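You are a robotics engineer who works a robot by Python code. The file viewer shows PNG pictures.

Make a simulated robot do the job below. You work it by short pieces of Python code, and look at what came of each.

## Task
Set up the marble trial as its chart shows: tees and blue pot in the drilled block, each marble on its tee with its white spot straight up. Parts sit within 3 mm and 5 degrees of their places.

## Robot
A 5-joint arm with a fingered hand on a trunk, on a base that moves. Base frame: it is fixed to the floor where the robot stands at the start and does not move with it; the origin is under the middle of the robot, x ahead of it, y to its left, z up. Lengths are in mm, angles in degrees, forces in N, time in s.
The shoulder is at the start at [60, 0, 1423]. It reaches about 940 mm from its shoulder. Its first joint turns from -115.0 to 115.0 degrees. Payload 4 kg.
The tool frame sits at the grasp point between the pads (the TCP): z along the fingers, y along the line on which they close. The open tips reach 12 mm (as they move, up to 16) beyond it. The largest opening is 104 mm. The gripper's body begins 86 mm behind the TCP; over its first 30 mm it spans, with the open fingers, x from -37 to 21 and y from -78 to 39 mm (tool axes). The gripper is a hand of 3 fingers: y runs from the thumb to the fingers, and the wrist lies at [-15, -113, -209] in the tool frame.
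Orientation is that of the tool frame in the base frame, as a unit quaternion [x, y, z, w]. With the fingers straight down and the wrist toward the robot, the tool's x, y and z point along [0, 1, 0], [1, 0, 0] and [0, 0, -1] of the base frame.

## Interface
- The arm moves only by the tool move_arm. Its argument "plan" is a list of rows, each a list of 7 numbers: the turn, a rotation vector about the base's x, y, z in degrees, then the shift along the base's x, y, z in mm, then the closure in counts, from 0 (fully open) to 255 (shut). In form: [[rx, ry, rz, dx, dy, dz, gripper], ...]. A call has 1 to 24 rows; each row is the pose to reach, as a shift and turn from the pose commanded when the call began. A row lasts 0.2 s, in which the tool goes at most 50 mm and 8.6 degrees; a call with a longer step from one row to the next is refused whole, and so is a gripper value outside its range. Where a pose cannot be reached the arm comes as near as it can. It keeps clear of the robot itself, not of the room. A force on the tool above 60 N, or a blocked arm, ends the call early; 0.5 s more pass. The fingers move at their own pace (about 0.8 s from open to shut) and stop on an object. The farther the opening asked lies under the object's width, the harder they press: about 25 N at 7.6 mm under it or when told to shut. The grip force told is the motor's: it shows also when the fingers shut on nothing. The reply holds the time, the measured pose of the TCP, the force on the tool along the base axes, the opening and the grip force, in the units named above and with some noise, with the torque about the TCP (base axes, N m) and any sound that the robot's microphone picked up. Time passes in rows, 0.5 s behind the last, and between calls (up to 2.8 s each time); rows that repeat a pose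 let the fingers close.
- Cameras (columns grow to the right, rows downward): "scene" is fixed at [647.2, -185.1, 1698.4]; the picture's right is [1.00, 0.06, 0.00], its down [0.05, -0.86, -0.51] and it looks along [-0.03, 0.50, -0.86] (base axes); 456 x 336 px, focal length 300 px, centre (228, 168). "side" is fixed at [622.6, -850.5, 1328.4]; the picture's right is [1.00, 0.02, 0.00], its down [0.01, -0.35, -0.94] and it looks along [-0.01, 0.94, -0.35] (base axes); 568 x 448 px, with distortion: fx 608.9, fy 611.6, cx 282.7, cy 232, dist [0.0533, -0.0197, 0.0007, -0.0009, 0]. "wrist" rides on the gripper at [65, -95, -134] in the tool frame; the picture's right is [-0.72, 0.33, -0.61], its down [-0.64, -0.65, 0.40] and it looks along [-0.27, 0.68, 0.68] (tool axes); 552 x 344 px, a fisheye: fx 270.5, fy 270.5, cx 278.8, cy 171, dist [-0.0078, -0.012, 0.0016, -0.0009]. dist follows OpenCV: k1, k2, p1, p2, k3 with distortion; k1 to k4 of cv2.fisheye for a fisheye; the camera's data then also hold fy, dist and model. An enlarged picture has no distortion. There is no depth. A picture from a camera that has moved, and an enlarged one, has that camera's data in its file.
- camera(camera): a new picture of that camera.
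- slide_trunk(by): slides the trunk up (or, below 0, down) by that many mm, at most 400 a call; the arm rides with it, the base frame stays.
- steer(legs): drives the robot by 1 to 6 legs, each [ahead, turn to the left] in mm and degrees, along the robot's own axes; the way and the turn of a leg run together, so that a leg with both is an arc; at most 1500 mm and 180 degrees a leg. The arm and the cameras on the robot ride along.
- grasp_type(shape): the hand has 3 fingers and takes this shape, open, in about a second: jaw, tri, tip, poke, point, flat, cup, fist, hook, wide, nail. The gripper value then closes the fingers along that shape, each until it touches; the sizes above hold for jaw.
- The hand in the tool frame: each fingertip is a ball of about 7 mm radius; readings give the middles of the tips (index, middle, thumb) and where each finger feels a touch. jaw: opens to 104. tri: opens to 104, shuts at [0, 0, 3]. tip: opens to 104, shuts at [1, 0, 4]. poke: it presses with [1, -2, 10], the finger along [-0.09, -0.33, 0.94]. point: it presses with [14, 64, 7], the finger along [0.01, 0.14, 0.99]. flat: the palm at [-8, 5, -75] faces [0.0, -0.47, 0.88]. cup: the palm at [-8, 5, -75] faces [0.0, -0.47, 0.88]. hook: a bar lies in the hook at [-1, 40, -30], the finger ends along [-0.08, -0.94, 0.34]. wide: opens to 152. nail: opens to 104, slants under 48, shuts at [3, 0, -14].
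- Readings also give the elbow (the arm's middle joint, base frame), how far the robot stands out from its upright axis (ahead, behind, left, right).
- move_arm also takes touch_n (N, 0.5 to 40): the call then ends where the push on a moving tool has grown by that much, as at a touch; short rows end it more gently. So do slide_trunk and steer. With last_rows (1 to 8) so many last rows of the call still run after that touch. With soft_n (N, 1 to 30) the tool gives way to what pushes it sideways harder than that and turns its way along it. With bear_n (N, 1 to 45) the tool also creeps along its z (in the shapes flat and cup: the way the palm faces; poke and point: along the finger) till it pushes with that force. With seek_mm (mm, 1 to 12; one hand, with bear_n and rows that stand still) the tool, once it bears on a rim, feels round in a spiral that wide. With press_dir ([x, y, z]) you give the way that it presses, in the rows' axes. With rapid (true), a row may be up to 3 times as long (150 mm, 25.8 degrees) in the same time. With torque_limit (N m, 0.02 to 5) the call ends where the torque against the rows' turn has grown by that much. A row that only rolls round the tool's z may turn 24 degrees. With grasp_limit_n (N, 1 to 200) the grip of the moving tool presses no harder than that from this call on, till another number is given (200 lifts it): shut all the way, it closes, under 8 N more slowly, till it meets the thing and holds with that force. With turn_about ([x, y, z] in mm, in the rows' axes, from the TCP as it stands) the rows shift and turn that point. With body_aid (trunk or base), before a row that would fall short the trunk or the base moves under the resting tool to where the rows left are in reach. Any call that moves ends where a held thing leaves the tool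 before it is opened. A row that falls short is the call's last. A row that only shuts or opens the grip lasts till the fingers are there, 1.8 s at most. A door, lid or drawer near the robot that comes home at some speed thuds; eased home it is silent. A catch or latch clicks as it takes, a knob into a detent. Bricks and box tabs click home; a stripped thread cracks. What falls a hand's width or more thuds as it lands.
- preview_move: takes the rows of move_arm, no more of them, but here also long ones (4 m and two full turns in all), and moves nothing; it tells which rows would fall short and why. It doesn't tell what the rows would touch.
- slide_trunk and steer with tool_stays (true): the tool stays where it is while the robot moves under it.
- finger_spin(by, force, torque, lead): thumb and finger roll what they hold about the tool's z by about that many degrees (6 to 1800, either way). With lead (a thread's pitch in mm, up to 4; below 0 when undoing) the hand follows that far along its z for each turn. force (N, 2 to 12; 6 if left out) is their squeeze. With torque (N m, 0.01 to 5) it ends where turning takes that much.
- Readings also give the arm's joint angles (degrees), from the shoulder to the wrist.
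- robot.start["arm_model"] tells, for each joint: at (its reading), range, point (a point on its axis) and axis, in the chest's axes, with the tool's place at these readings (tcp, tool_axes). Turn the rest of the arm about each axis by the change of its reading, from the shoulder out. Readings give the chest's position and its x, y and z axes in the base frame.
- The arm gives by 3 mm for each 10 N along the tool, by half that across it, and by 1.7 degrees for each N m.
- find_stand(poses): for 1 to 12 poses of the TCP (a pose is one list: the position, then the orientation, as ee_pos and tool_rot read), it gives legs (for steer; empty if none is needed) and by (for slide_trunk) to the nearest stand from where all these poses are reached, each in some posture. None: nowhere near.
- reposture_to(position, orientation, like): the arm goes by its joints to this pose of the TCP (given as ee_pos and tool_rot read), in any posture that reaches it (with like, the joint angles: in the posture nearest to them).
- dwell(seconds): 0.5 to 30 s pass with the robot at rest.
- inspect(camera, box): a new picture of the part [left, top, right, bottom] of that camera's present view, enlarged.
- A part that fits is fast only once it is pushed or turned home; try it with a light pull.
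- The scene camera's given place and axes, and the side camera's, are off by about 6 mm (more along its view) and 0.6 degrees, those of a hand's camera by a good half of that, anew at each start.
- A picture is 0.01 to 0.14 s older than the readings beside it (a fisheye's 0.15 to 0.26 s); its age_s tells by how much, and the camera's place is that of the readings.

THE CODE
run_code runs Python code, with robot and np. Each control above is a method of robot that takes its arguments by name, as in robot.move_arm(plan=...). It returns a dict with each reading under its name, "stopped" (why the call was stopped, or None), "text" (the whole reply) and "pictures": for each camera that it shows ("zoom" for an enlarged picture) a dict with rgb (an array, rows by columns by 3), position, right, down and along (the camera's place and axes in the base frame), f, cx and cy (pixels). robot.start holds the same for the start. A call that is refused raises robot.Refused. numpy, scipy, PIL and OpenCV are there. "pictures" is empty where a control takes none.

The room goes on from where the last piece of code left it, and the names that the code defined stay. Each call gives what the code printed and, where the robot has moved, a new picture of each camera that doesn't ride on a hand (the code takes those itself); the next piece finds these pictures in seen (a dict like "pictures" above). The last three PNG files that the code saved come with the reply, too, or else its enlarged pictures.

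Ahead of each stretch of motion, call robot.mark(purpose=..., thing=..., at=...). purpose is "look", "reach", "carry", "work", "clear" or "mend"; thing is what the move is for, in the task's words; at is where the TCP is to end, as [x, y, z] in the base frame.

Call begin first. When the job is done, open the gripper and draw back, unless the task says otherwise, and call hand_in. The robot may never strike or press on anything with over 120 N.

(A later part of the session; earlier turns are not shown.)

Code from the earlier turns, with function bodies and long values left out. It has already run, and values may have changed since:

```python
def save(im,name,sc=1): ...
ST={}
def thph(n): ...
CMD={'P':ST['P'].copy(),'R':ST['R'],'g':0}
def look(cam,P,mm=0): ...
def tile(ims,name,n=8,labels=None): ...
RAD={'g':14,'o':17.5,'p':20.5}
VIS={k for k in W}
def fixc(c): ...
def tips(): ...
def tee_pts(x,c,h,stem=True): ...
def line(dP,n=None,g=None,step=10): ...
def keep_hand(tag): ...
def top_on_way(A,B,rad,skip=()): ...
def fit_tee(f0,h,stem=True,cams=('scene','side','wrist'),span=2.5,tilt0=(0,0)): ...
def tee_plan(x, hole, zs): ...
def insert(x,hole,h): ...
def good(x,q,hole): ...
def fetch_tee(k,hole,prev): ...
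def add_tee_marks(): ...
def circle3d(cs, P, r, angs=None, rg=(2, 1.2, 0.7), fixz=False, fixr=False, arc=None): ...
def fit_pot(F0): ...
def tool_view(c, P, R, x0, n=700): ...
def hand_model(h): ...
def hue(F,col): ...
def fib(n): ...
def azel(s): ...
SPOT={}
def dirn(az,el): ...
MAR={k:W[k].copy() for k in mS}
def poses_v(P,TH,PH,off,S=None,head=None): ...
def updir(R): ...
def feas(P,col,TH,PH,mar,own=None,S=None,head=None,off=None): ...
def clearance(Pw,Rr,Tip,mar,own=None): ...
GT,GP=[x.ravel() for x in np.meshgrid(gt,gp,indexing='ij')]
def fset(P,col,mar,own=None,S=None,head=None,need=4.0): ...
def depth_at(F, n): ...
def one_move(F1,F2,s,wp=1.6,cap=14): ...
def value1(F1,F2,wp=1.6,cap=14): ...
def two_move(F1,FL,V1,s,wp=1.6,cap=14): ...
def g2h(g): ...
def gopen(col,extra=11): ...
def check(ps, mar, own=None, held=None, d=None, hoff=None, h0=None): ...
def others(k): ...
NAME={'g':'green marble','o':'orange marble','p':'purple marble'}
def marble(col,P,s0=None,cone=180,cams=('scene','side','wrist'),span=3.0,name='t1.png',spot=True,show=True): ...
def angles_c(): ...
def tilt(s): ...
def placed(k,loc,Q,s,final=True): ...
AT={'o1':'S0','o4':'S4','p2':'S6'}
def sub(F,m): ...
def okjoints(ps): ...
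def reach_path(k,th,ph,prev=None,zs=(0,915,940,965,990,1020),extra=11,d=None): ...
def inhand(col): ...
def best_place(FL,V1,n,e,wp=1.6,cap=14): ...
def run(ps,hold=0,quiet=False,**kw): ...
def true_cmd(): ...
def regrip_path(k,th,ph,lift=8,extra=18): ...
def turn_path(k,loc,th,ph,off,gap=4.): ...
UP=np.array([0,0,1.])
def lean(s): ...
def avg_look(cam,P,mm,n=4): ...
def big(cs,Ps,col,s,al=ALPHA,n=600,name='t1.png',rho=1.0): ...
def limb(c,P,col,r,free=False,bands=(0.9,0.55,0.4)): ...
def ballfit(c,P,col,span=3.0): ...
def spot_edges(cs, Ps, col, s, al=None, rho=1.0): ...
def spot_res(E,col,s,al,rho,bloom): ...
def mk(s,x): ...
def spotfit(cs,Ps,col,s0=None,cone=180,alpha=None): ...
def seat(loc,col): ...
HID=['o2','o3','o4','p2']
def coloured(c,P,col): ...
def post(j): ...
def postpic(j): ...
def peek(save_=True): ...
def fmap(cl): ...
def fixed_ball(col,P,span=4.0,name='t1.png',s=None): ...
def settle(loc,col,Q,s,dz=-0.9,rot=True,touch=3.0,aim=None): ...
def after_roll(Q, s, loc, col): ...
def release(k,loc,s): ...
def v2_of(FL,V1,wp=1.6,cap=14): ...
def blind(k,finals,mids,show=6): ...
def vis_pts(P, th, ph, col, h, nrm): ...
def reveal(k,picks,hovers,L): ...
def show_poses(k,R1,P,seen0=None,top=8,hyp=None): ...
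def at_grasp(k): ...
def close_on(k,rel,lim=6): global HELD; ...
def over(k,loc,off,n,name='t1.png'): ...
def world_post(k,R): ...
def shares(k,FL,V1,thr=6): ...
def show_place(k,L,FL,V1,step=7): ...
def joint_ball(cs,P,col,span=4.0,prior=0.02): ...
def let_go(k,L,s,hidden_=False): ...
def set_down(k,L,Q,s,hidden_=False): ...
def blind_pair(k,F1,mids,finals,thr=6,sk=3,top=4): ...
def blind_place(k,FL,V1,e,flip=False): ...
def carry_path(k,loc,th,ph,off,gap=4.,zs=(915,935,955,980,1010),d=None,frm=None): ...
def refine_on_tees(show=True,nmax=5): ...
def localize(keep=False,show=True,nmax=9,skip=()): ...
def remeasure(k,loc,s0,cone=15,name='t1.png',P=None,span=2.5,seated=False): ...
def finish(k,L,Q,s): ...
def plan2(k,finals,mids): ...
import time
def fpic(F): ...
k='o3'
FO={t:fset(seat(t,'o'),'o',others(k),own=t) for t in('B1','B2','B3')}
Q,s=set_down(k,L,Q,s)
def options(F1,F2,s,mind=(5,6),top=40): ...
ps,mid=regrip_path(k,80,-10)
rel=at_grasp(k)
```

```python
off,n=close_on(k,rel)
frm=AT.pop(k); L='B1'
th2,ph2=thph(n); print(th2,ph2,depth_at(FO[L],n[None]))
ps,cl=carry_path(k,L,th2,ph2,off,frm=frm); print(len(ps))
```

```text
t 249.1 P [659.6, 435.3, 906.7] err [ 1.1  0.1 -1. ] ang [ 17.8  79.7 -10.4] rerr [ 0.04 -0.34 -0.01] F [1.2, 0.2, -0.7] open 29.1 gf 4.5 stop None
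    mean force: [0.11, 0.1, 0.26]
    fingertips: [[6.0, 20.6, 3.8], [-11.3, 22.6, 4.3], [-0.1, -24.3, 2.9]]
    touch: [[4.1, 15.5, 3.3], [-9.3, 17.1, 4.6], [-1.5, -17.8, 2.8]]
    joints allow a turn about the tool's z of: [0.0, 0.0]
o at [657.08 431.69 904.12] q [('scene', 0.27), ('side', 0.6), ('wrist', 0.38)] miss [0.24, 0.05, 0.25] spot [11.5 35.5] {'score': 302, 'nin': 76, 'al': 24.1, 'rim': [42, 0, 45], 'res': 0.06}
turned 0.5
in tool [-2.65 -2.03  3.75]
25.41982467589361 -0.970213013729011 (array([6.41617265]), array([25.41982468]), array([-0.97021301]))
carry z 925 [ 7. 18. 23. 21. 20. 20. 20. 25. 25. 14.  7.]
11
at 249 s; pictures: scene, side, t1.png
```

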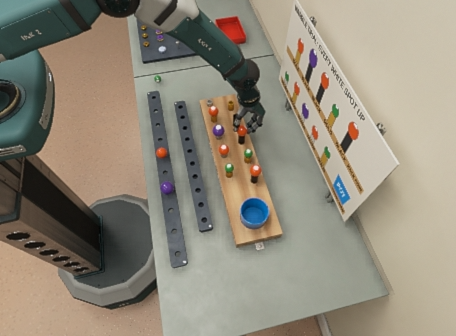

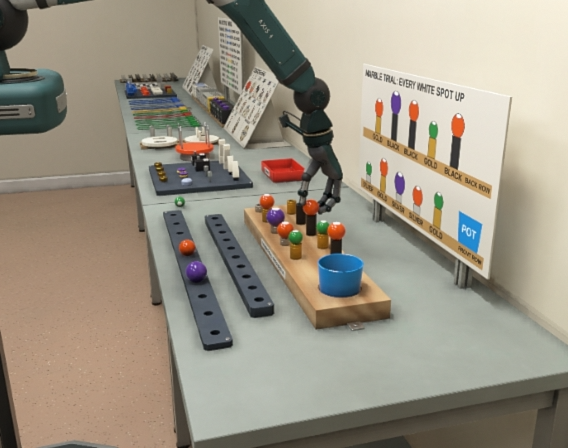

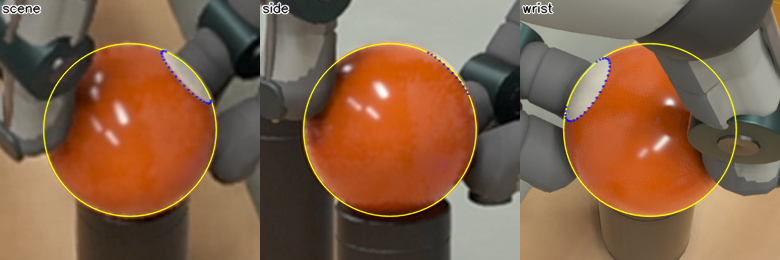

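```python
robot.mark(purpose="carry", thing=NAME['o'], at=seat(L,'o').round(0).tolist())
run(ps,hold=3); VIS.add('T'+frm)
Q,s=over(k,L,off,n)
```

```text
t 252.1 P [611.3, 583.0, 895.7] err [ 0.7 -0.5 -1.4] ang [32.6 25.5 -0.8] rerr [ 0.1   0.14 -0.15] F [0.3, -0.4, -0.6] open 28.2 gf 4.4 stop None
    mean force: [0.04, -0.1, -0.64]
    fingertips: [[6.4, 19.6, 3.5], [-11.2, 20.7, 3.6], [-0.1, -24.3, 2.9]]
    touch: [[3.8, 14.6, 4.2], [-8.8, 16.7, 5.1], [-1.3, -18.2, 4.5]]
    joints allow a turn about the tool's z of: [0.0, 0.0]
    o3 on B1 off seat [0.34 0.89 4.75] info 44.5 [148, 139, 89] miss [0.3, 0.1, 0.0] marks 6 
      tilt [-0.3 -1. ] azel [-105.9   89. ] {'score': 861, 'nin': 126, 'al': 24.4, 'rim': [76, 48, 45], 'res': 0.09} {'scene': [-0.3, -0.3], 'side': [0.0, -1.1], 'wrist': [-0.5, -1.4]}
      expected [-51.5  89.8] apart 0.9 centre vs hand [ 0.4 -0.3 -0.4]
at 252 s; pictures: scene, side, t1.png, t2.png
```

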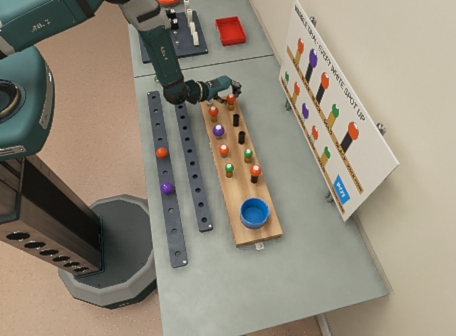

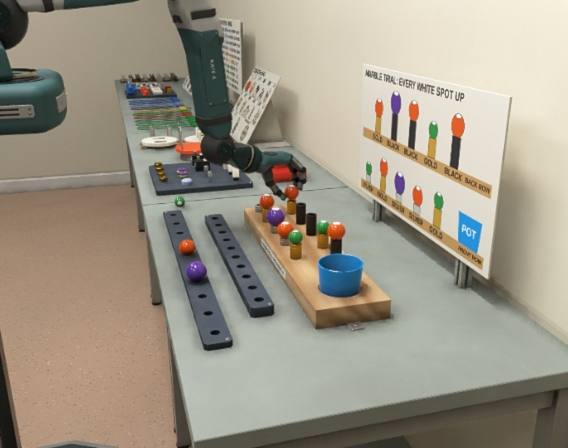

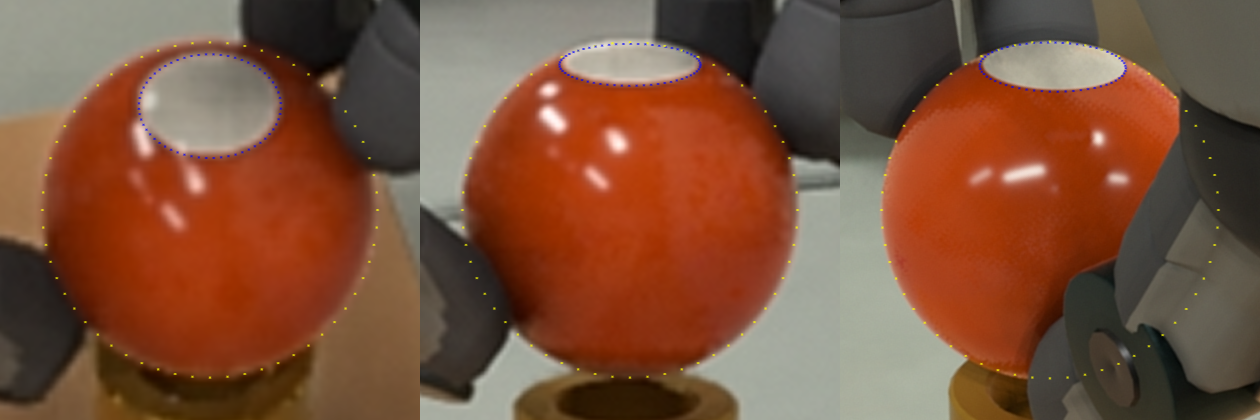

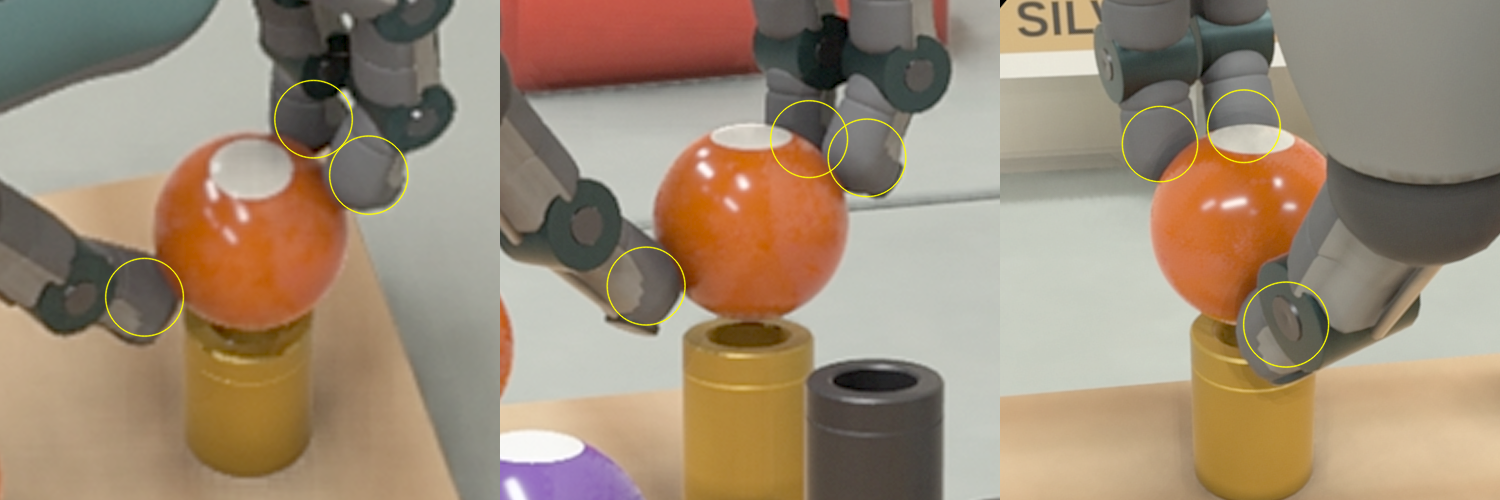

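```python
Q,s,rel_=finish(k,L,Q,s)
print(rel_, lean(s))
```

```text
to 26.0 -1.9 [5. 2.]
t 253.1 P [611.7, 582.4, 891.9] err [ 1.5 -0.3  0.4] ang [32.6 26.1 -1.8] rerr [ 0.01  0.22 -0.06] F [0.7, 0.1, 1.1] open 28.2 gf 4.3 stop None
    mean force: [0.15, -0.08, 0.93]
    fingertips: [[6.4, 19.6, 3.5], [-11.2, 20.7, 3.6], [-0.1, -24.3, 2.9]]
    touch: [[3.9, 15.0, 4.1], [-9.3, 16.1, 4.3], [-0.5, -18.2, 3.7]]
    joints allow a turn about the tool's z of: [0.0, 0.0]
    o3 on B1 off seat [ 0.07 -0.38  0.16] info 46.2 [132, 142, 89] miss [0.3, 0.0, 0.0] marks 5 
      tilt [-0.   0.5] azel [95.5 89.5] {'score': 780, 'nin': 128, 'al': 24.5, 'rim': [70, 46, 45], 'res': 0.07} {'scene': [0.2, 1.3], 'side': [0.2, 0.0], 'wrist': [-0.4, 0.4]}
after roll [0.1 1.8]
    o3 on B1 off seat [0.02 0.04 0.02] info 54.2 [130, 154, 110] miss [0.3, 0.0, 0.1] marks 6 
      tilt [-0.1  1.8] azel [92.9 88.2] {'score': 790, 'nin': 118, 'al': 24.2, 'rim': [64, 45, 45], 'res': 0.06} {'scene': [-0.3, 2.6], 'side': [0.1, 1.4], 'wrist': [-0.2, 1.6]}
LEAN 1.8
True 1.8040766351233772
at 254 s; pictures: scene, side, t1.png, t2.png
```

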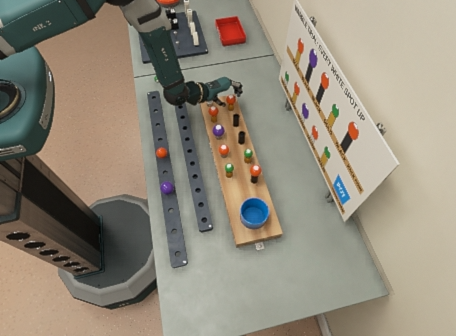

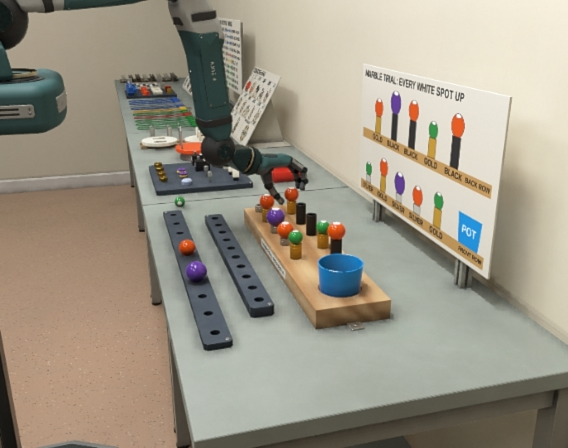

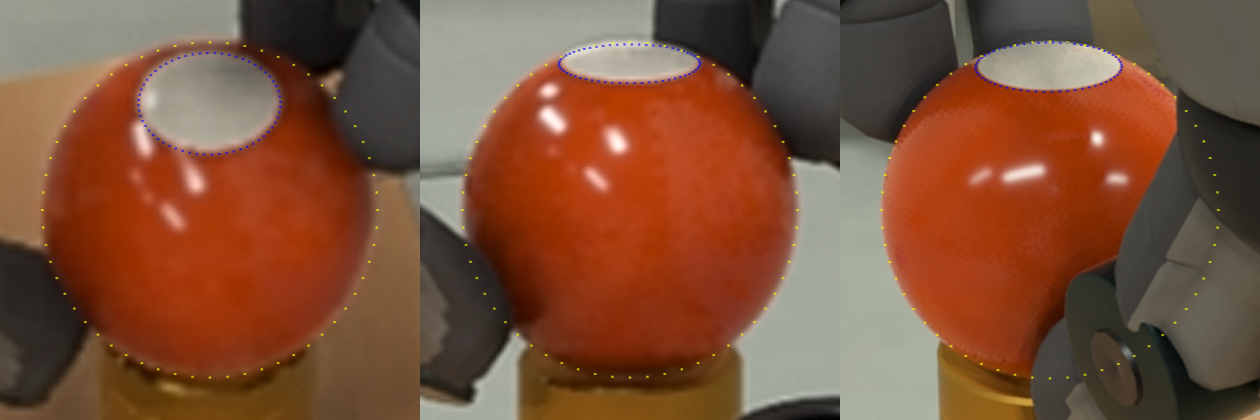

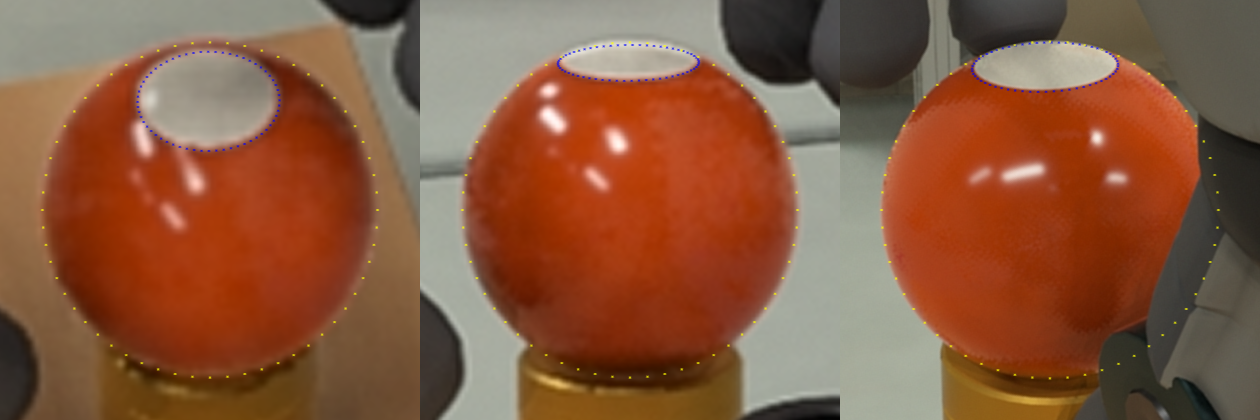

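```python
placed(k,L,Q,s)
k='g1'
cs=[look(c,MAR[k],RAD['g']*4) for c in('scene','side')]
Ps=[]
for c in cs:
    f=ballfit(c,MAR[k],'g',2.0); C=fixc(c)['position']; Pi=C+(f[0]-C)*np.linalg.norm(MAR[k]-C)/np.linalg.norm(f[0]-C); Ps.append(Pi if f[1]>0.3 else MAR[k]); print(f[1],(Pi-MAR[k]).round(2))
s_,inf,_=spotfit(cs,Ps,'g',SPOT[k],15); inf.pop('seen'); print(azel(s_),azel(SPOT[k]),inf)
big(cs,Ps,'g',s_,n=420,name='t1.png')
F1g,FFg,VVg=plan2(k,['F1'],['F1','B2'])
options(F1g,FFg['F1'],SPOT[k],mind=(1,1))
```

```text
0.203449352394396 [ 0.07 -0.05 -0.08]
0.7677718632709972 [-0.02 -0.1  -0.3 ]
[-97.4  -0.4] [-97.4  -0.1] {'score': 878, 'nin': 95, 'al': 24.8, 'rim': [28, 90], 'res': 0.05}
g1 -> F1 {'score': 4.4, 'pick': (16.0, 72.0), 'place': (51.9, -39.6), 'dep': (3.0, 7.6)}
   via F1 {'score': 14.1, 'pick': (22.0, 56.0), 'place': (49.0, -12.0), 'dep': (9.6, 17.9), 'mid': [-88.0, 57.7]} then {'score': 14.3, 'pick': (46.0, 16.0), 'place': (46.6, -31.4), 'dep': (9.9, 14.2)}
   via B2 {'score': 14.2, 'pick': (49.0, 12.0), 'place': (55.0, 0.0), 'dep': (14.8, 19.1), 'mid': [-129.5, 9.1]} then {'score': 14.0, 'pick': (13.0, 60.0), 'place': (45.9, -30.2), 'dep': (12.0, 14.7)}
(13.0, 60.0) 3.0 6.2 -> (53.0, -48.0) 2.4
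(16.0, 64.0) 3.0 6.7 -> (51.9, -47.7) 2.7
(19.0, 64.0) 6.0 6.1 -> (50.7, -51.1) 1.5
(16.0, 68.0) 3.0 5.5 -> (51.9, -43.6) 5.2
(19.0, 68.0) 3.8 5.0 -> (50.7, -47.1) 3.6
(22.0, 68.0) 3.0 4.4 -> (49.4, -50.3) 2.9
(16.0, 72.0) 3.0 4.4 -> (51.9, -39.6) 7.6
at 254 s; pictures: t1.png
```

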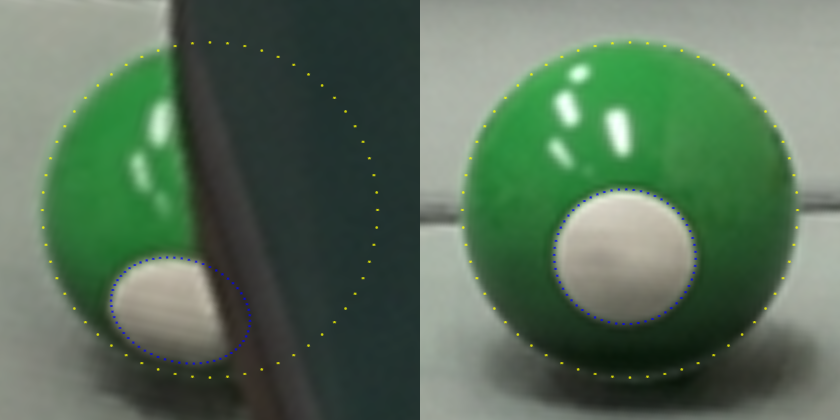

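```python
F=F1g
for a_ in (10,13,16,19,22):
    print(a_,[round(F['all'][(GT==a_)&(GP==b_)][0],1) for b_ in (56,60,64,68,72,76)])
F=FFg['F1']
for a_ in (46,49,52,55,58):
    print(a_,[round(F['all'][(GT==a_)&(GP==b_)][0],1) for b_ in (-36,-40,-44,-48,-52,-56)])
DAVG=np.array([0,0.8,-0.9])
ps,mid=reach_path(k,16,68,prev='o3'); print(len(ps),mid)
print([np.round(p[3],0) for p in ps[-1:]])
```

```text
10 [2.4, -0.1, -2.6, -5.1, -7.4, -9.6]
13 [5.3, 6.2, 3.7, 1.2, -1.2, -3.6]
16 [6.3, 7.5, 6.7, 5.5, 4.4, 2.6]
19 [7.2, 7.2, 6.1, 5.0, 3.8, 2.4]
22 [7.7, 6.6, 5.5, 4.4, 3.3, 1.9]
46 [7.6, 6.9, 6.3, 5.6, 4.9, 4.2]
49 [7.0, 6.4, 5.7, 5.1, 4.4, 3.7]
52 [6.4, 5.8, 5.2, 4.6, 4.0, 3.3]
55 [5.8, 5.3, 4.7, 4.2, 3.6, 3.0]
58 [5.3, 4.8, 4.2, 3.7, 3.2, 2.6]
reach z 923 [ 9. 10. 25. 25. 25. 25. 25. 25. 25. 25. 25. 25. 12.  7.] 
   marbles [ 4.  8. 20. 25. 25. 25. 25. 25. 25. 25. 25.  6.  4.  3.]
14 9
[array([-47.,  94.,  96., -85.,  68.])]
at 254 s; pictures: none, as the robot has not moved
```

```python
robot.mark(purpose="reach", thing=NAME['g'], at=MAR[k].round(0).tolist())
run(ps,hold=3)
rel=at_grasp(k)
```

```text
t 257.8 P [304.8, 742.9, 820.2] err [-0.2  1.2 -1.4] ang [64.4 16.2 68.1] rerr [-0.16  0.13 -0.01] F [0.6, -0.5, 0.3] open 39.8 gf 0.2 stop None
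    mean force: [-0.07, 0.37, -0.2]
    fingertips: [[5.9, 27.0, 4.0], [-11.3, 27.5, 4.4], [0.0, -27.8, 2.7]]
    joints allow a turn about the tool's z of: [0.0, 0.0]
loc [] rms 0.00 true-cmd [ 0.59  1.56 -1.24] [-0.17  0.18  0.  ] read-cmd [-0.2  1.2 -1.4]
   tees ['F1'] edges 21 of 22 shift [-0.17  0.13 -0.28  0.01  0.03  0.01] d [ 0.34  1.71 -1.56]
wrist sees it [ 0.7  -0.88 -0.42] q 0.54
marble in tool [-3.08 -1.4   1.57] wanted [-2.5 -1.3  3.3]
at 258 s; pictures: scene, side, t2.png
```

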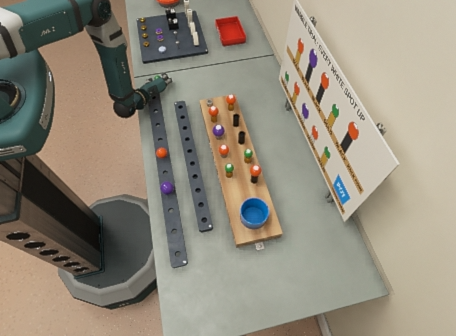

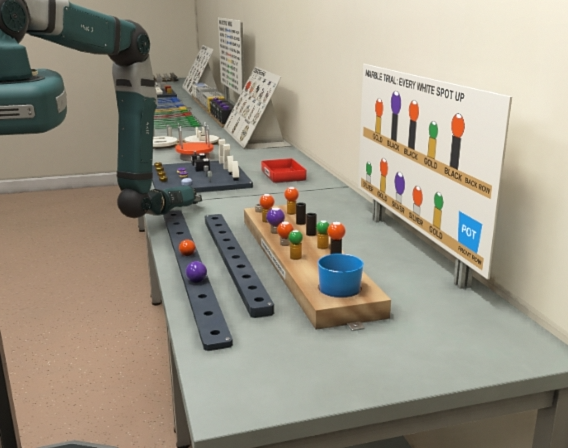

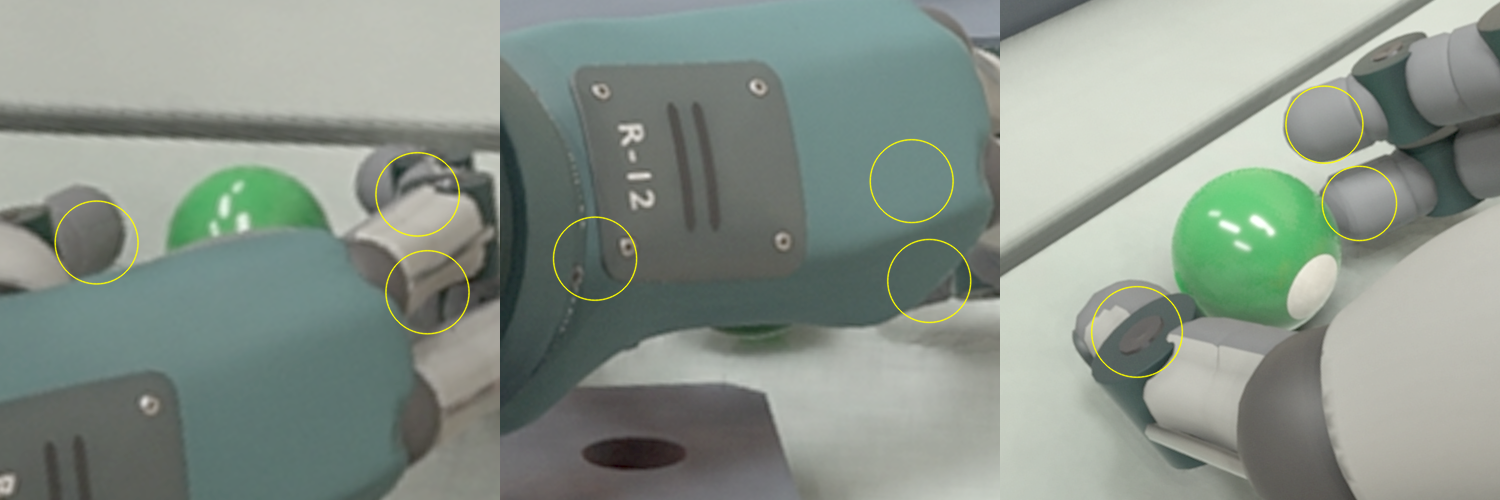

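```python
off,n=close_on(k,rel)
L='F1'; DAVG=np.array([0.6,0.2,-1.0])
th2,ph2=thph(n); print(th2,ph2,depth_at(FFg[L],n[None]))
ps,cl=carry_path(k,L,th2,ph2,off); print(len(ps))
```

```text
t 259.6 P [306.1, 739.6, 819.4] err [ 0.7 -0.5 -2.4] ang [64.2 16.3 68. ] rerr [-0.3   0.14 -0.1 ] F [0.0, -0.7, 0.2] open 22.8 gf 5.9 stop None
    mean force: [0.08, 0.02, 0.22]
    fingertips: [[7.0, 16.9, 4.0], [-11.4, 17.2, 4.1], [0.2, -19.9, 2.7]]
    touch: [[4.7, 11.9, 4.1], [-8.6, 12.5, 5.2], [-1.1, -15.7, 3.6]]
    joints allow a turn about the tool's z of: [0.0, 0.0]
g at [301.86 743.03 817.02] q [('scene', 0.13), ('side', 0.0), ('wrist', 0.5)] miss [0.27, 2.01, 0.14] spot [-98.7  -0.5] {'score': 308, 'nin': 29, 'al': 24.2, 'rim': [0, 0, 38], 'res': 0.02}
turned 1.4
in tool [-1.97 -2.64  4.52]
52.559762494733455 -45.41513870219891 (array([3.89566317]), array([52.55976249]), array([-45.4151387]))
carry z 915 [ 9. 25. 25. 25. 25. 25. 25. 25. 25. 25. 25. 25. 25. 25. 25. 25. 25. 13.  6.]
19
at 260 s; pictures: scene, side, t1.png
```

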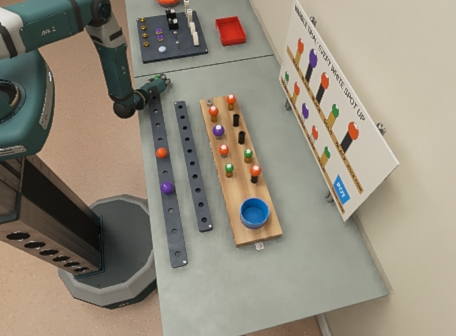

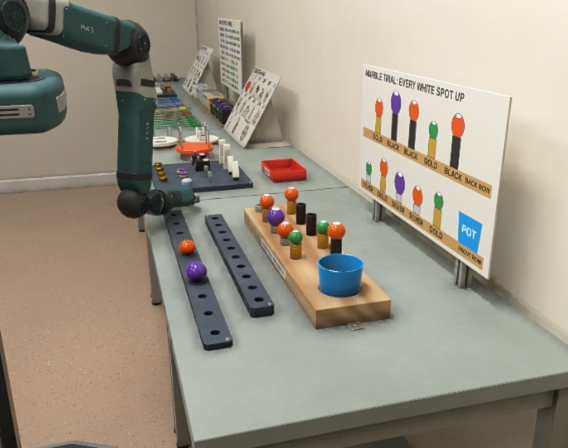

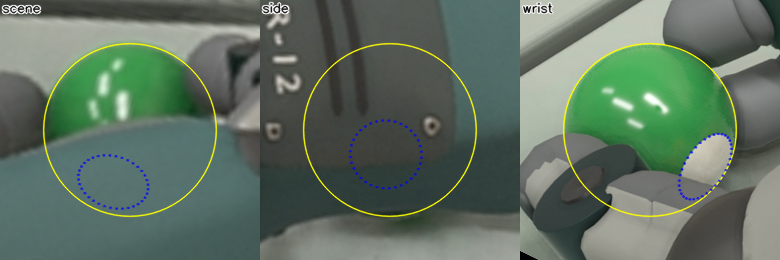

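```python
robot.mark(purpose="carry", thing=NAME['g'], at=seat(L,'g').round(0).tolist())
run(ps,hold=3)
Q,s=over(k,L,off,n)
```

```text
t 264.1 P [530.5, 600.4, 874.4] err [ 1.2 -0.2 -1.7] ang [ 41.7  52.8 -45.4] rerr [-0.17  0.2  -0.11] F [0.0, -1.1, -0.8] open 21.7 gf 6.1 stop None
    mean force: [-0.26, 0.03, -0.51]
    fingertips: [[6.3, 16.2, 4.2], [-10.5, 16.7, 4.5], [1.1, -20.3, 3.6]]
    touch: [[3.3, 12.1, 4.4], [-9.0, 11.7, 4.4], [-1.3, -14.3, 4.2]]
    joints allow a turn about the tool's z of: [0.0, 0.0]
    g1 on F1 off seat [0.44 0.17 4.45] info 18.5 [77, 28, 90] miss [0.0, 0.0, 0.1] marks 4 
      tilt [0.8 0.9] azel [48.9 88.8] {'score': 890, 'nin': 105, 'al': 25.1, 'rim': [60, 44, 37], 'res': 0.14} {'scene': [1.4, 1.1], 'side': [-0.3, -1.1], 'wrist': [0.3, 1.4]}
      expected [41.6 89.8] apart 1.0 centre vs hand [-0.1 -0.2  0.1]
at 264 s; pictures: scene, side, t1.png, t2.png
```

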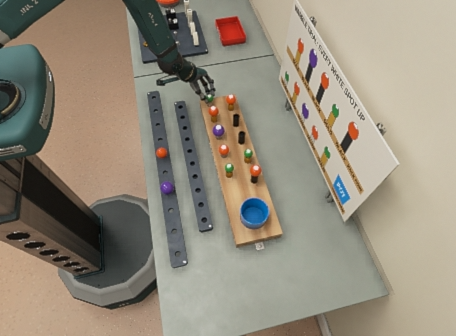

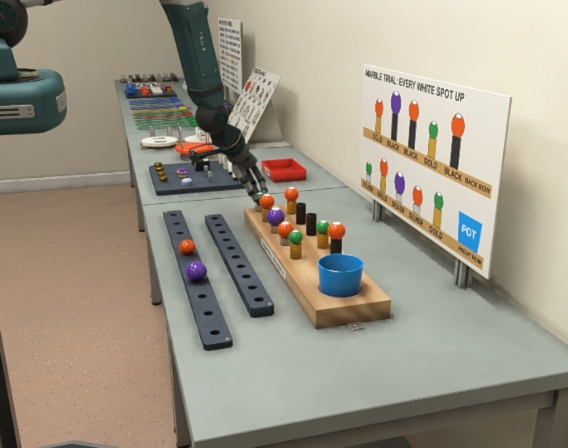

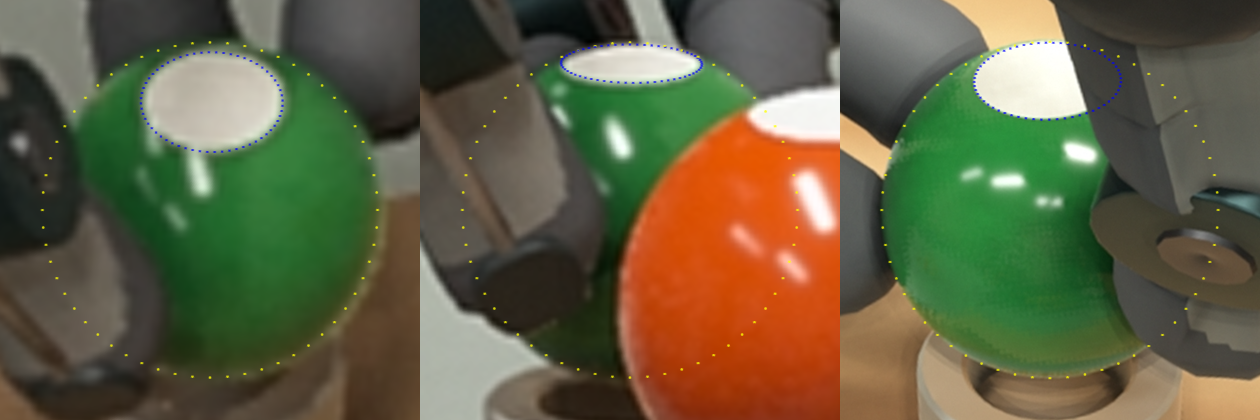

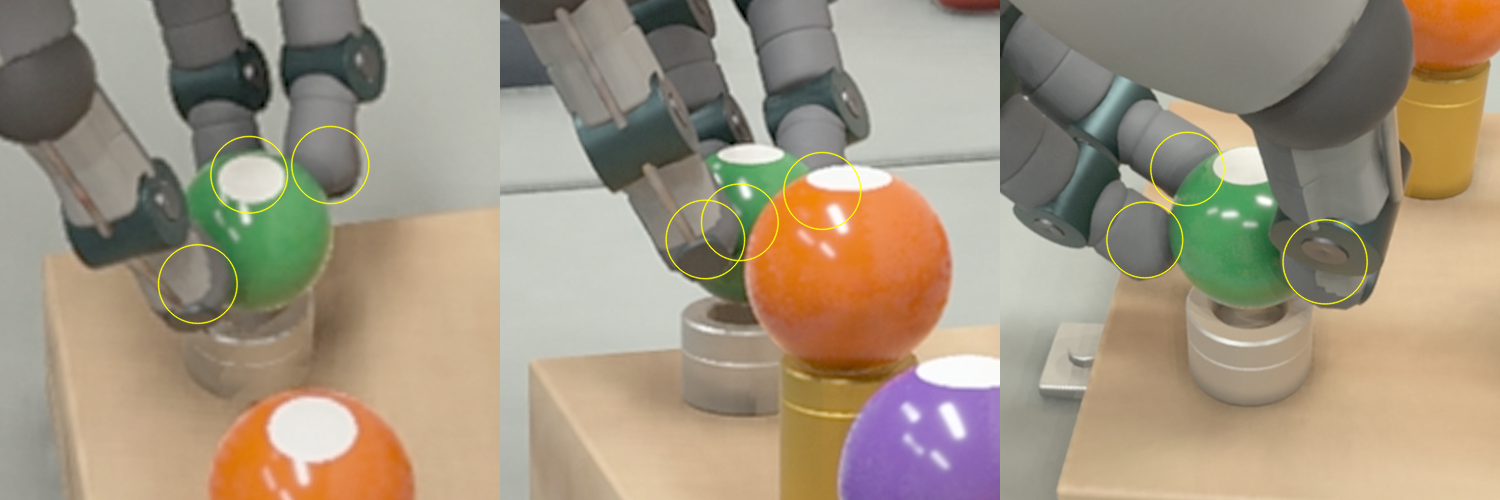

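```python
Q,s,rel_=finish(k,L,Q,s)
print(rel_, lean(s))
```

```text
to 51.4 -44.6 [4. 1.]
t 265.4 P [529.7, 599.0, 870.5] err [ 0.8 -1.5 -0.5] ang [ 41.8  51.6 -44.5] rerr [-0.04  0.16 -0.05] F [-1.1, 0.8, 2.0] open 21.7 gf 5.7 stop stopped in row 4: the force on the tool changed by as much as was asked; the commanded pose now lies on the row's line, as far along as the tool got
    mean force: [0.05, -0.84, 1.75]
    fingertips: [[6.3, 16.2, 4.2], [-10.5, 16.7, 4.5], [1.1, -20.3, 3.6]]
    touch: [[4.5, 11.9, 4.8], [-8.3, 12.7, 4.3], [-0.5, -15.5, 4.1]]
    joints allow a turn about the tool's z of: [0.0, 0.0]
    stopped in row 4: the force on the tool changed by as much as was asked; the commanded pose now lies on the row's line, as far along as the tool got
    g1 on F1 off seat [ 0.61  0.43 -0.48] info 15.7 [79, 9, 84] miss [0.0, 0.0, 0.0] marks 4 
      tilt [-2.5  2.2] azel [138.3  86.6] {'score': 712, 'nin': 59, 'al': 23.8, 'rim': [64, 41], 'res': 0.13} {'scene': [-2.6, 2.5], 'wrist': [-1.5, -0.1]}
after roll [-5.8  1.1]
False 3.365808894031996
at 265 s; pictures: scene, side, t1.png
```

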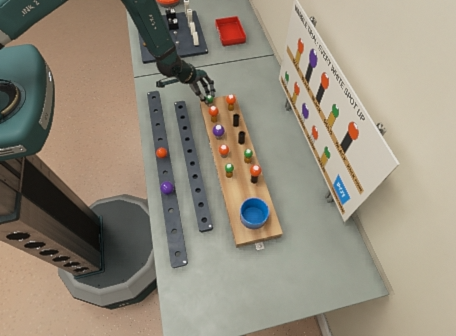

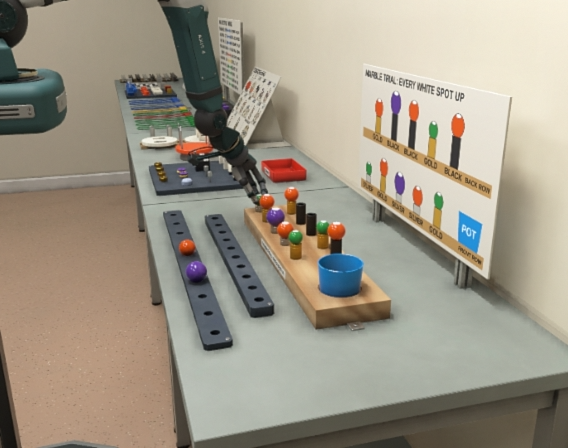

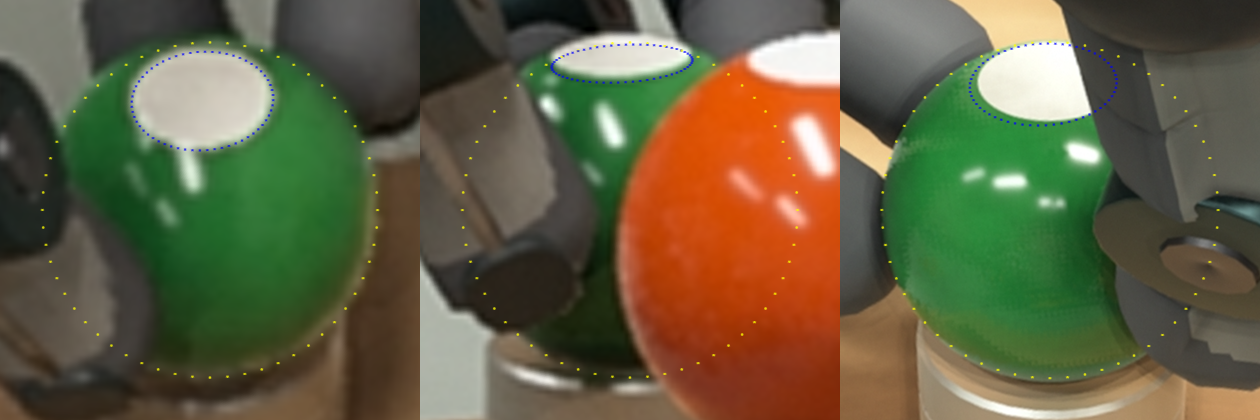

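```python
S0=seat(L,'g')
for rep in range(2):
    cs=[look(cam,S0,RAD['g']*4) for cam in('scene','side','wrist')]
    for c in cs:
        f=ballfit(c,S0,'g',1.5); C=fixc(c)['position']; Pi=C+(f[0]-C)*np.linalg.norm(S0-C)/np.linalg.norm(f[0]-C); print(c['cam'],round(f[1],2),(Pi-S0).round(2))
s_,inf,_=spotfit(cs,[S0]*3,'g',UP,10); inf.pop('seen'); print(tilt(s_),inf)
big(cs,[S0]*3,'g',s_,n=520,name='t1.png')
```

```text
scene 0.18 [0.7  0.12 0.02]
side 0.0 [ 0. -0.  0.]
wrist 0.46 [ 0.03 -0.13 -0.03]
scene 0.17 [0.7  0.14 0.04]
side 0.0 [ 0. -0.  0.]
wrist 0.3 [-0.05  0.08 -0.02]
[-0.4  1.5] {'score': 873, 'nin': 108, 'al': 24.7, 'rim': [64, 47, 39], 'res': 0.09}
at 265 s; pictures: t1.png
```

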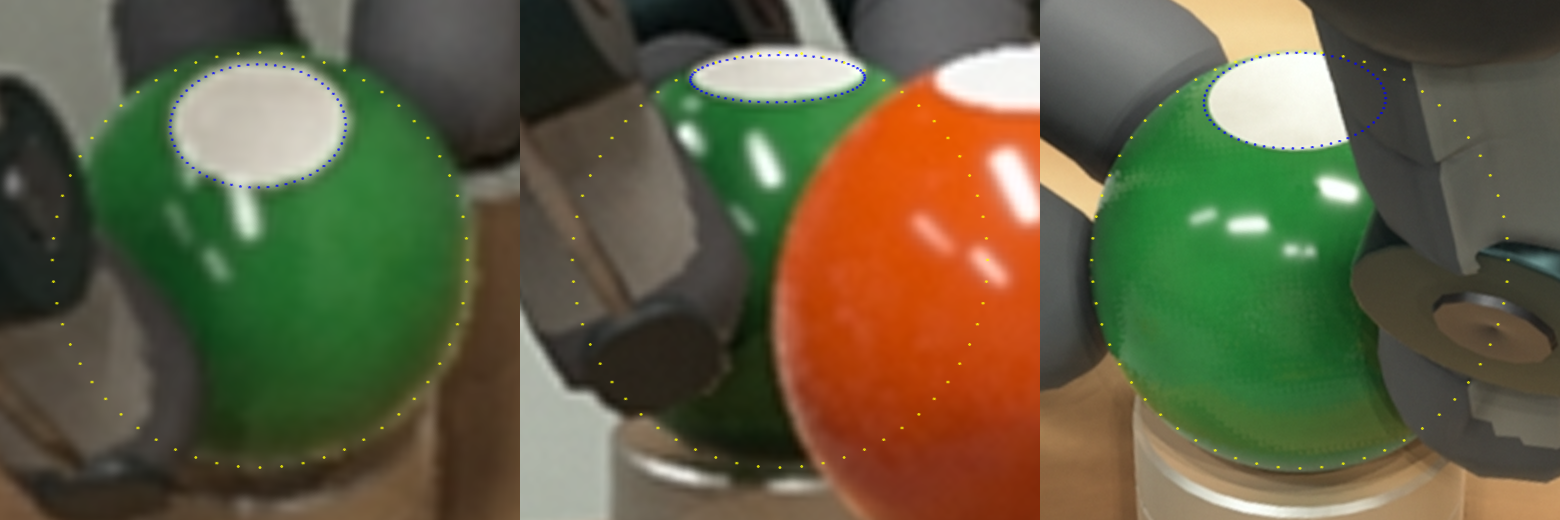

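```python
Q,s=release(k,L,s_)
print(lean(s))
```

```text
g1 on F1 off seat [-0.28 -0.11  0.09] info 21.5 [59, 29, 110] miss [0.0, 0.0, 0.0] marks 4 
      tilt [-0.3  0.8] azel [107.7  89.1] {'score': 923, 'nin': 130, 'al': 24.6, 'rim': [64, 48, 56], 'res': 0.1} {'scene': [0.5, 1.6], 'side': [-0.2, 1.1], 'wrist': [-0.9, 0.6]}
0.8570158006031088
at 267 s; pictures: scene, side, t2.png
```

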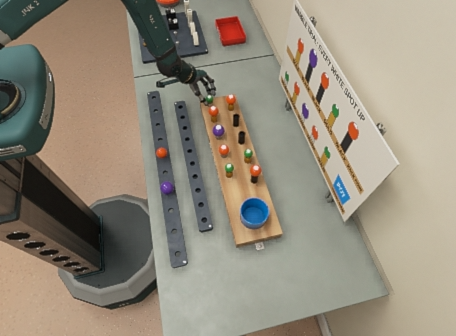

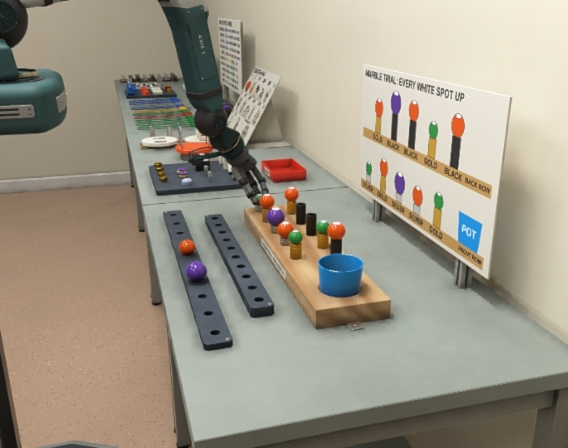

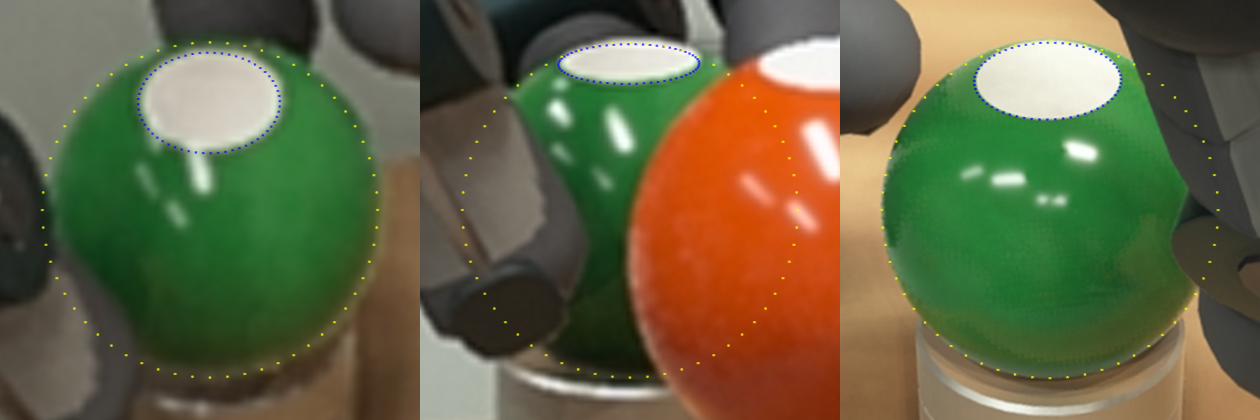

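```python
placed(k,L,Q,s)
peek()
r=robot.camera(camera='wrist'); save(r['pictures']['wrist']['rgb'],'t1.png')
tile([postpic(j) for j in HID],'t2.png',labels=HID)
```

```text
at 267 s; pictures: t1.png, t2.png
```

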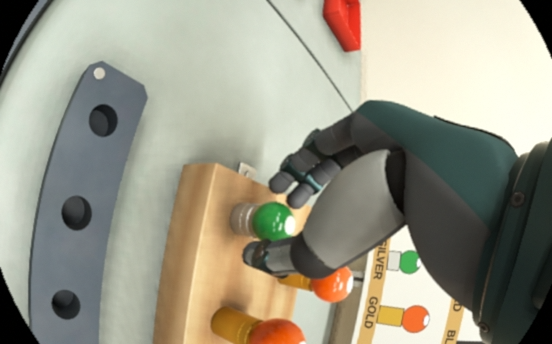

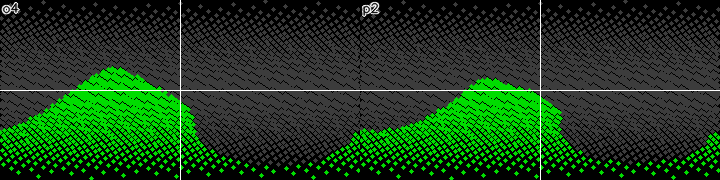

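```python
t0=time.time()
keep=dict(MAR)
print('o4 first'); A1=blind('o4',['B3'],['B2','B3'],show=2); blind_pair('o4',A1['F1'],['B2','B3'],['B3'],sk=2)
MAR['o4']=seat('B3','o'); print('then p2'); A2=blind('p2',['B2'],['B2'],show=2); blind_pair('p2',A2['F1'],['B2'],['B2'],sk=2)
MAR.update(keep)
print('p2 first'); C1=blind('p2',['B2'],['B2','B3'],show=2); blind_pair('p2',C1['F1'],['B2','B3'],['B2'],sk=2)
MAR['p2']=seat('B2','p'); print('then o4'); C2=blind('o4',['B3'],['B3'],show=2); blind_pair('o4',C2['F1'],['B3'],['B3'],sk=2)
MAR.update(keep)
tile([fpic(A1['FF']['B3']),fpic(A2['FF']['B2']),fpic(C1['FF']['B2']),fpic(C2['FF']['B3'])],'t2.png',labels=['o B3 first','p B2 last','p B2 first','o B3 last'])
print(time.time()-t0)
```

```text
o4 first
34.0 -56.0 dep 6.6 mean grips 2.13
34.0 -52.0 dep 8.7 mean grips 2.14
(0.655, 0, 0.72, 'B2', (34.0, -48.0), (1.0, 48.0), 9, 7)
(0.643, 0, 0.72, 'B2', (34.0, -56.0), (1.0, 48.0), 7, 7)
(0.691, 0, 0.77, 'B3', (34.0, -56.0), (-2.0, 52.0), 7, 6)
(0.681, 0, 0.75, 'B3', (34.0, -48.0), (-2.0, 52.0), 9, 6)
(0.656, 1, 0.75, 'B2', (130.0, -144.0), (10.0, -64.0), 8, 7)
(0.627, 1, 0.72, 'B2', (127.0, -148.0), (10.0, -64.0), 7, 7)
(0.705, 1, 0.8, 'B3', (130.0, -144.0), (13.0, -76.0), 8, 8)
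(0.672, 1, 0.76, 'B3', (127.0, -148.0), (16.0, -80.0), 7, 7)
then p2
31.0 -68.0 dep 6.8 mean grips 2.06
31.0 -64.0 dep 8.9 mean grips 2.07
(0.854, 0, 0.93, 'B2', (34.0, -60.0), (-2.0, 48.0), 10, 6)
(0.854, 0, 0.93, 'B2', (31.0, -60.0), (-2.0, 48.0), 7, 6)
(0.666, 1, 0.76, 'B2', (130.0, -136.0), (7.0, -64.0), 9, 7)
(0.661, 1, 0.75, 'B2', (124.0, -140.0), (7.0, -64.0), 6, 7)
p2 first
31.0 -68.0 dep 6.8 mean grips 2.0
31.0 -64.0 dep 8.9 mean grips 2.0
(0.861, 0, 0.94, 'B2', (34.0, -60.0), (-2.0, 48.0), 10, 6)
(0.861, 0, 0.94, 'B2', (31.0, -60.0), (-2.0, 48.0), 7, 6)
(0.879, 0, 0.96, 'B3', (31.0, -68.0), (-2.0, 56.0), 7, 6)
(0.877, 0, 0.96, 'B3', (34.0, -60.0), (-2.0, 56.0), 10, 6)
(0.736, 1, 0.83, 'B2', (130.0, -136.0), (7.0, -64.0), 9, 7)
(0.732, 1, 0.82, 'B2', (127.0, -136.0), (10.0, -64.0), 7, 8)
(0.793, 1, 0.85, 'B3', (37.0, -60.0), (106.0, -116.0), 9, 8)
(0.788, 1, 0.85, 'B3', (31.0, -68.0), (109.0, -124.0), 7, 6)
then o4
34.0 -56.0 dep 6.6 mean grips 2.2
34.0 -52.0 dep 8.7 mean grips 2.2
(0.666, 0, 0.74, 'B3', (34.0, -48.0), (-2.0, 52.0), 9, 6)
(0.647, 0, 0.72, 'B3', (34.0, -56.0), (-2.0, 52.0), 7, 6)
(0.411, 1, 0.51, 'B3', (130.0, -144.0), (19.0, -44.0), 8, 7)
(0.389, 1, 0.49, 'B3', (127.0, -148.0), (19.0, -44.0), 7, 7)
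145.99145579338074
at 267 s; pictures: t2.png
```

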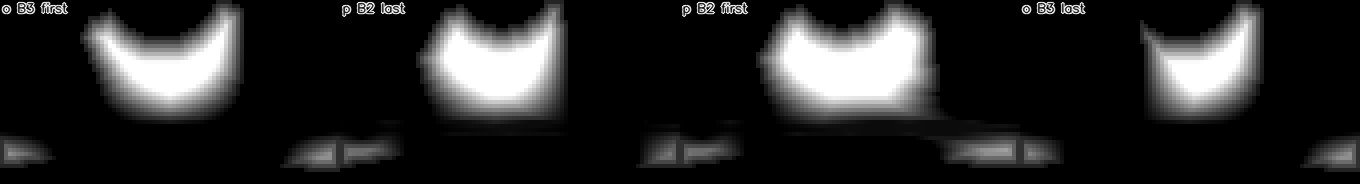

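```python
k='o4'; DAVG=np.array([0.3,0.2,-0.9])
ps,mid=reach_path(k,34,-50,prev='g1'); print(len(ps),mid, np.round(ps[-1][3]))
```

```text
reach z 904 [15. 25. 25. 25. 25. 25. 25. 25. 25. 13.  8.] 
   marbles [ 2.  5.  8. 25. 25. 25. 25. 18.  7.  4.  3.]
11 9 [-12.  88. 134. -99. -50.]
at 267 s; pictures: none, as the robot has not moved
```

```python
print(ST['d'], CMD['g'], [p[2] for p in ps[:3]])
print('marble in tool now',ST['Rv'].inv().apply(MAR['g1']-ST['Pv']))
for p in ps[:3]: print(p[1].inv().apply(MAR['g1']-p[0]-ST['d']).round(1))
fine=[(CMD['P']*(1-t)+ps[0][0]*t,CMD['R'],CMD['g'],ps[0][3]) for t in np.linspace(0,1,6)]
print(check(fine,{'g1':MAR['g1']},d=ST['d'],own='none'))
print(check(ps[:4],{'g1':MAR['g1']},d=ST['d'],own='none'))
```

```text
[0.64691693 0.15784646 0.15688072] 160.20151133501258 [160.20151133501258, 149.94169371014885, 143.17380352644835]
marble in tool now [-2.11463948 -2.57108181  4.3725877 ]
[ 5.1 -2.5 19.1]
[ 5.1 20.4 35.6]
[-4.6 58.4 41.5]
[2. 2. 2. 3. 4. 6.]
[ 2.  5.  9. 25.]
at 267 s; pictures: none, as the robot has not moved
```

```python
robot.mark(purpose="reach", thing=NAME['o'], at=MAR[k].round(0).tolist())
run(ps,hold=3)
rel=at_grasp(k)
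peek()
```

```text
t 269.4 P [385.0, 378.0, 831.4] err [ 1.8 -0.8 -0.2] ang [ 28.9  34.  -50. ] rerr [ 0.01  0.01 -0.35] F [0.2, -0.3, 0.8] open 44.3 gf 0.0 stop None
    mean force: [0.11, -0.27, -0.33]
    fingertips: [[5.9, 30.0, 3.5], [-11.1, 30.0, 4.0], [0.5, -30.5, 3.1]]
    joints allow a turn about the tool's z of: [0.0, 0.0]
loc ['g3', 'o5'] rms 0.08 true-cmd [ 1.4  -0.32  0.28] [-0.   -0.05 -0.3 ] read-cmd [ 1.8 -0.8 -0.2]
spot? [-171.    65.7] {'score': 158, 'nin': 11, 'al': 24.5}
marble in tool [-0.81 -1.34  3.44] wanted [-2.5 -1.3  3.3]
at 269 s; pictures: scene, side, t2.png, t3.png
```

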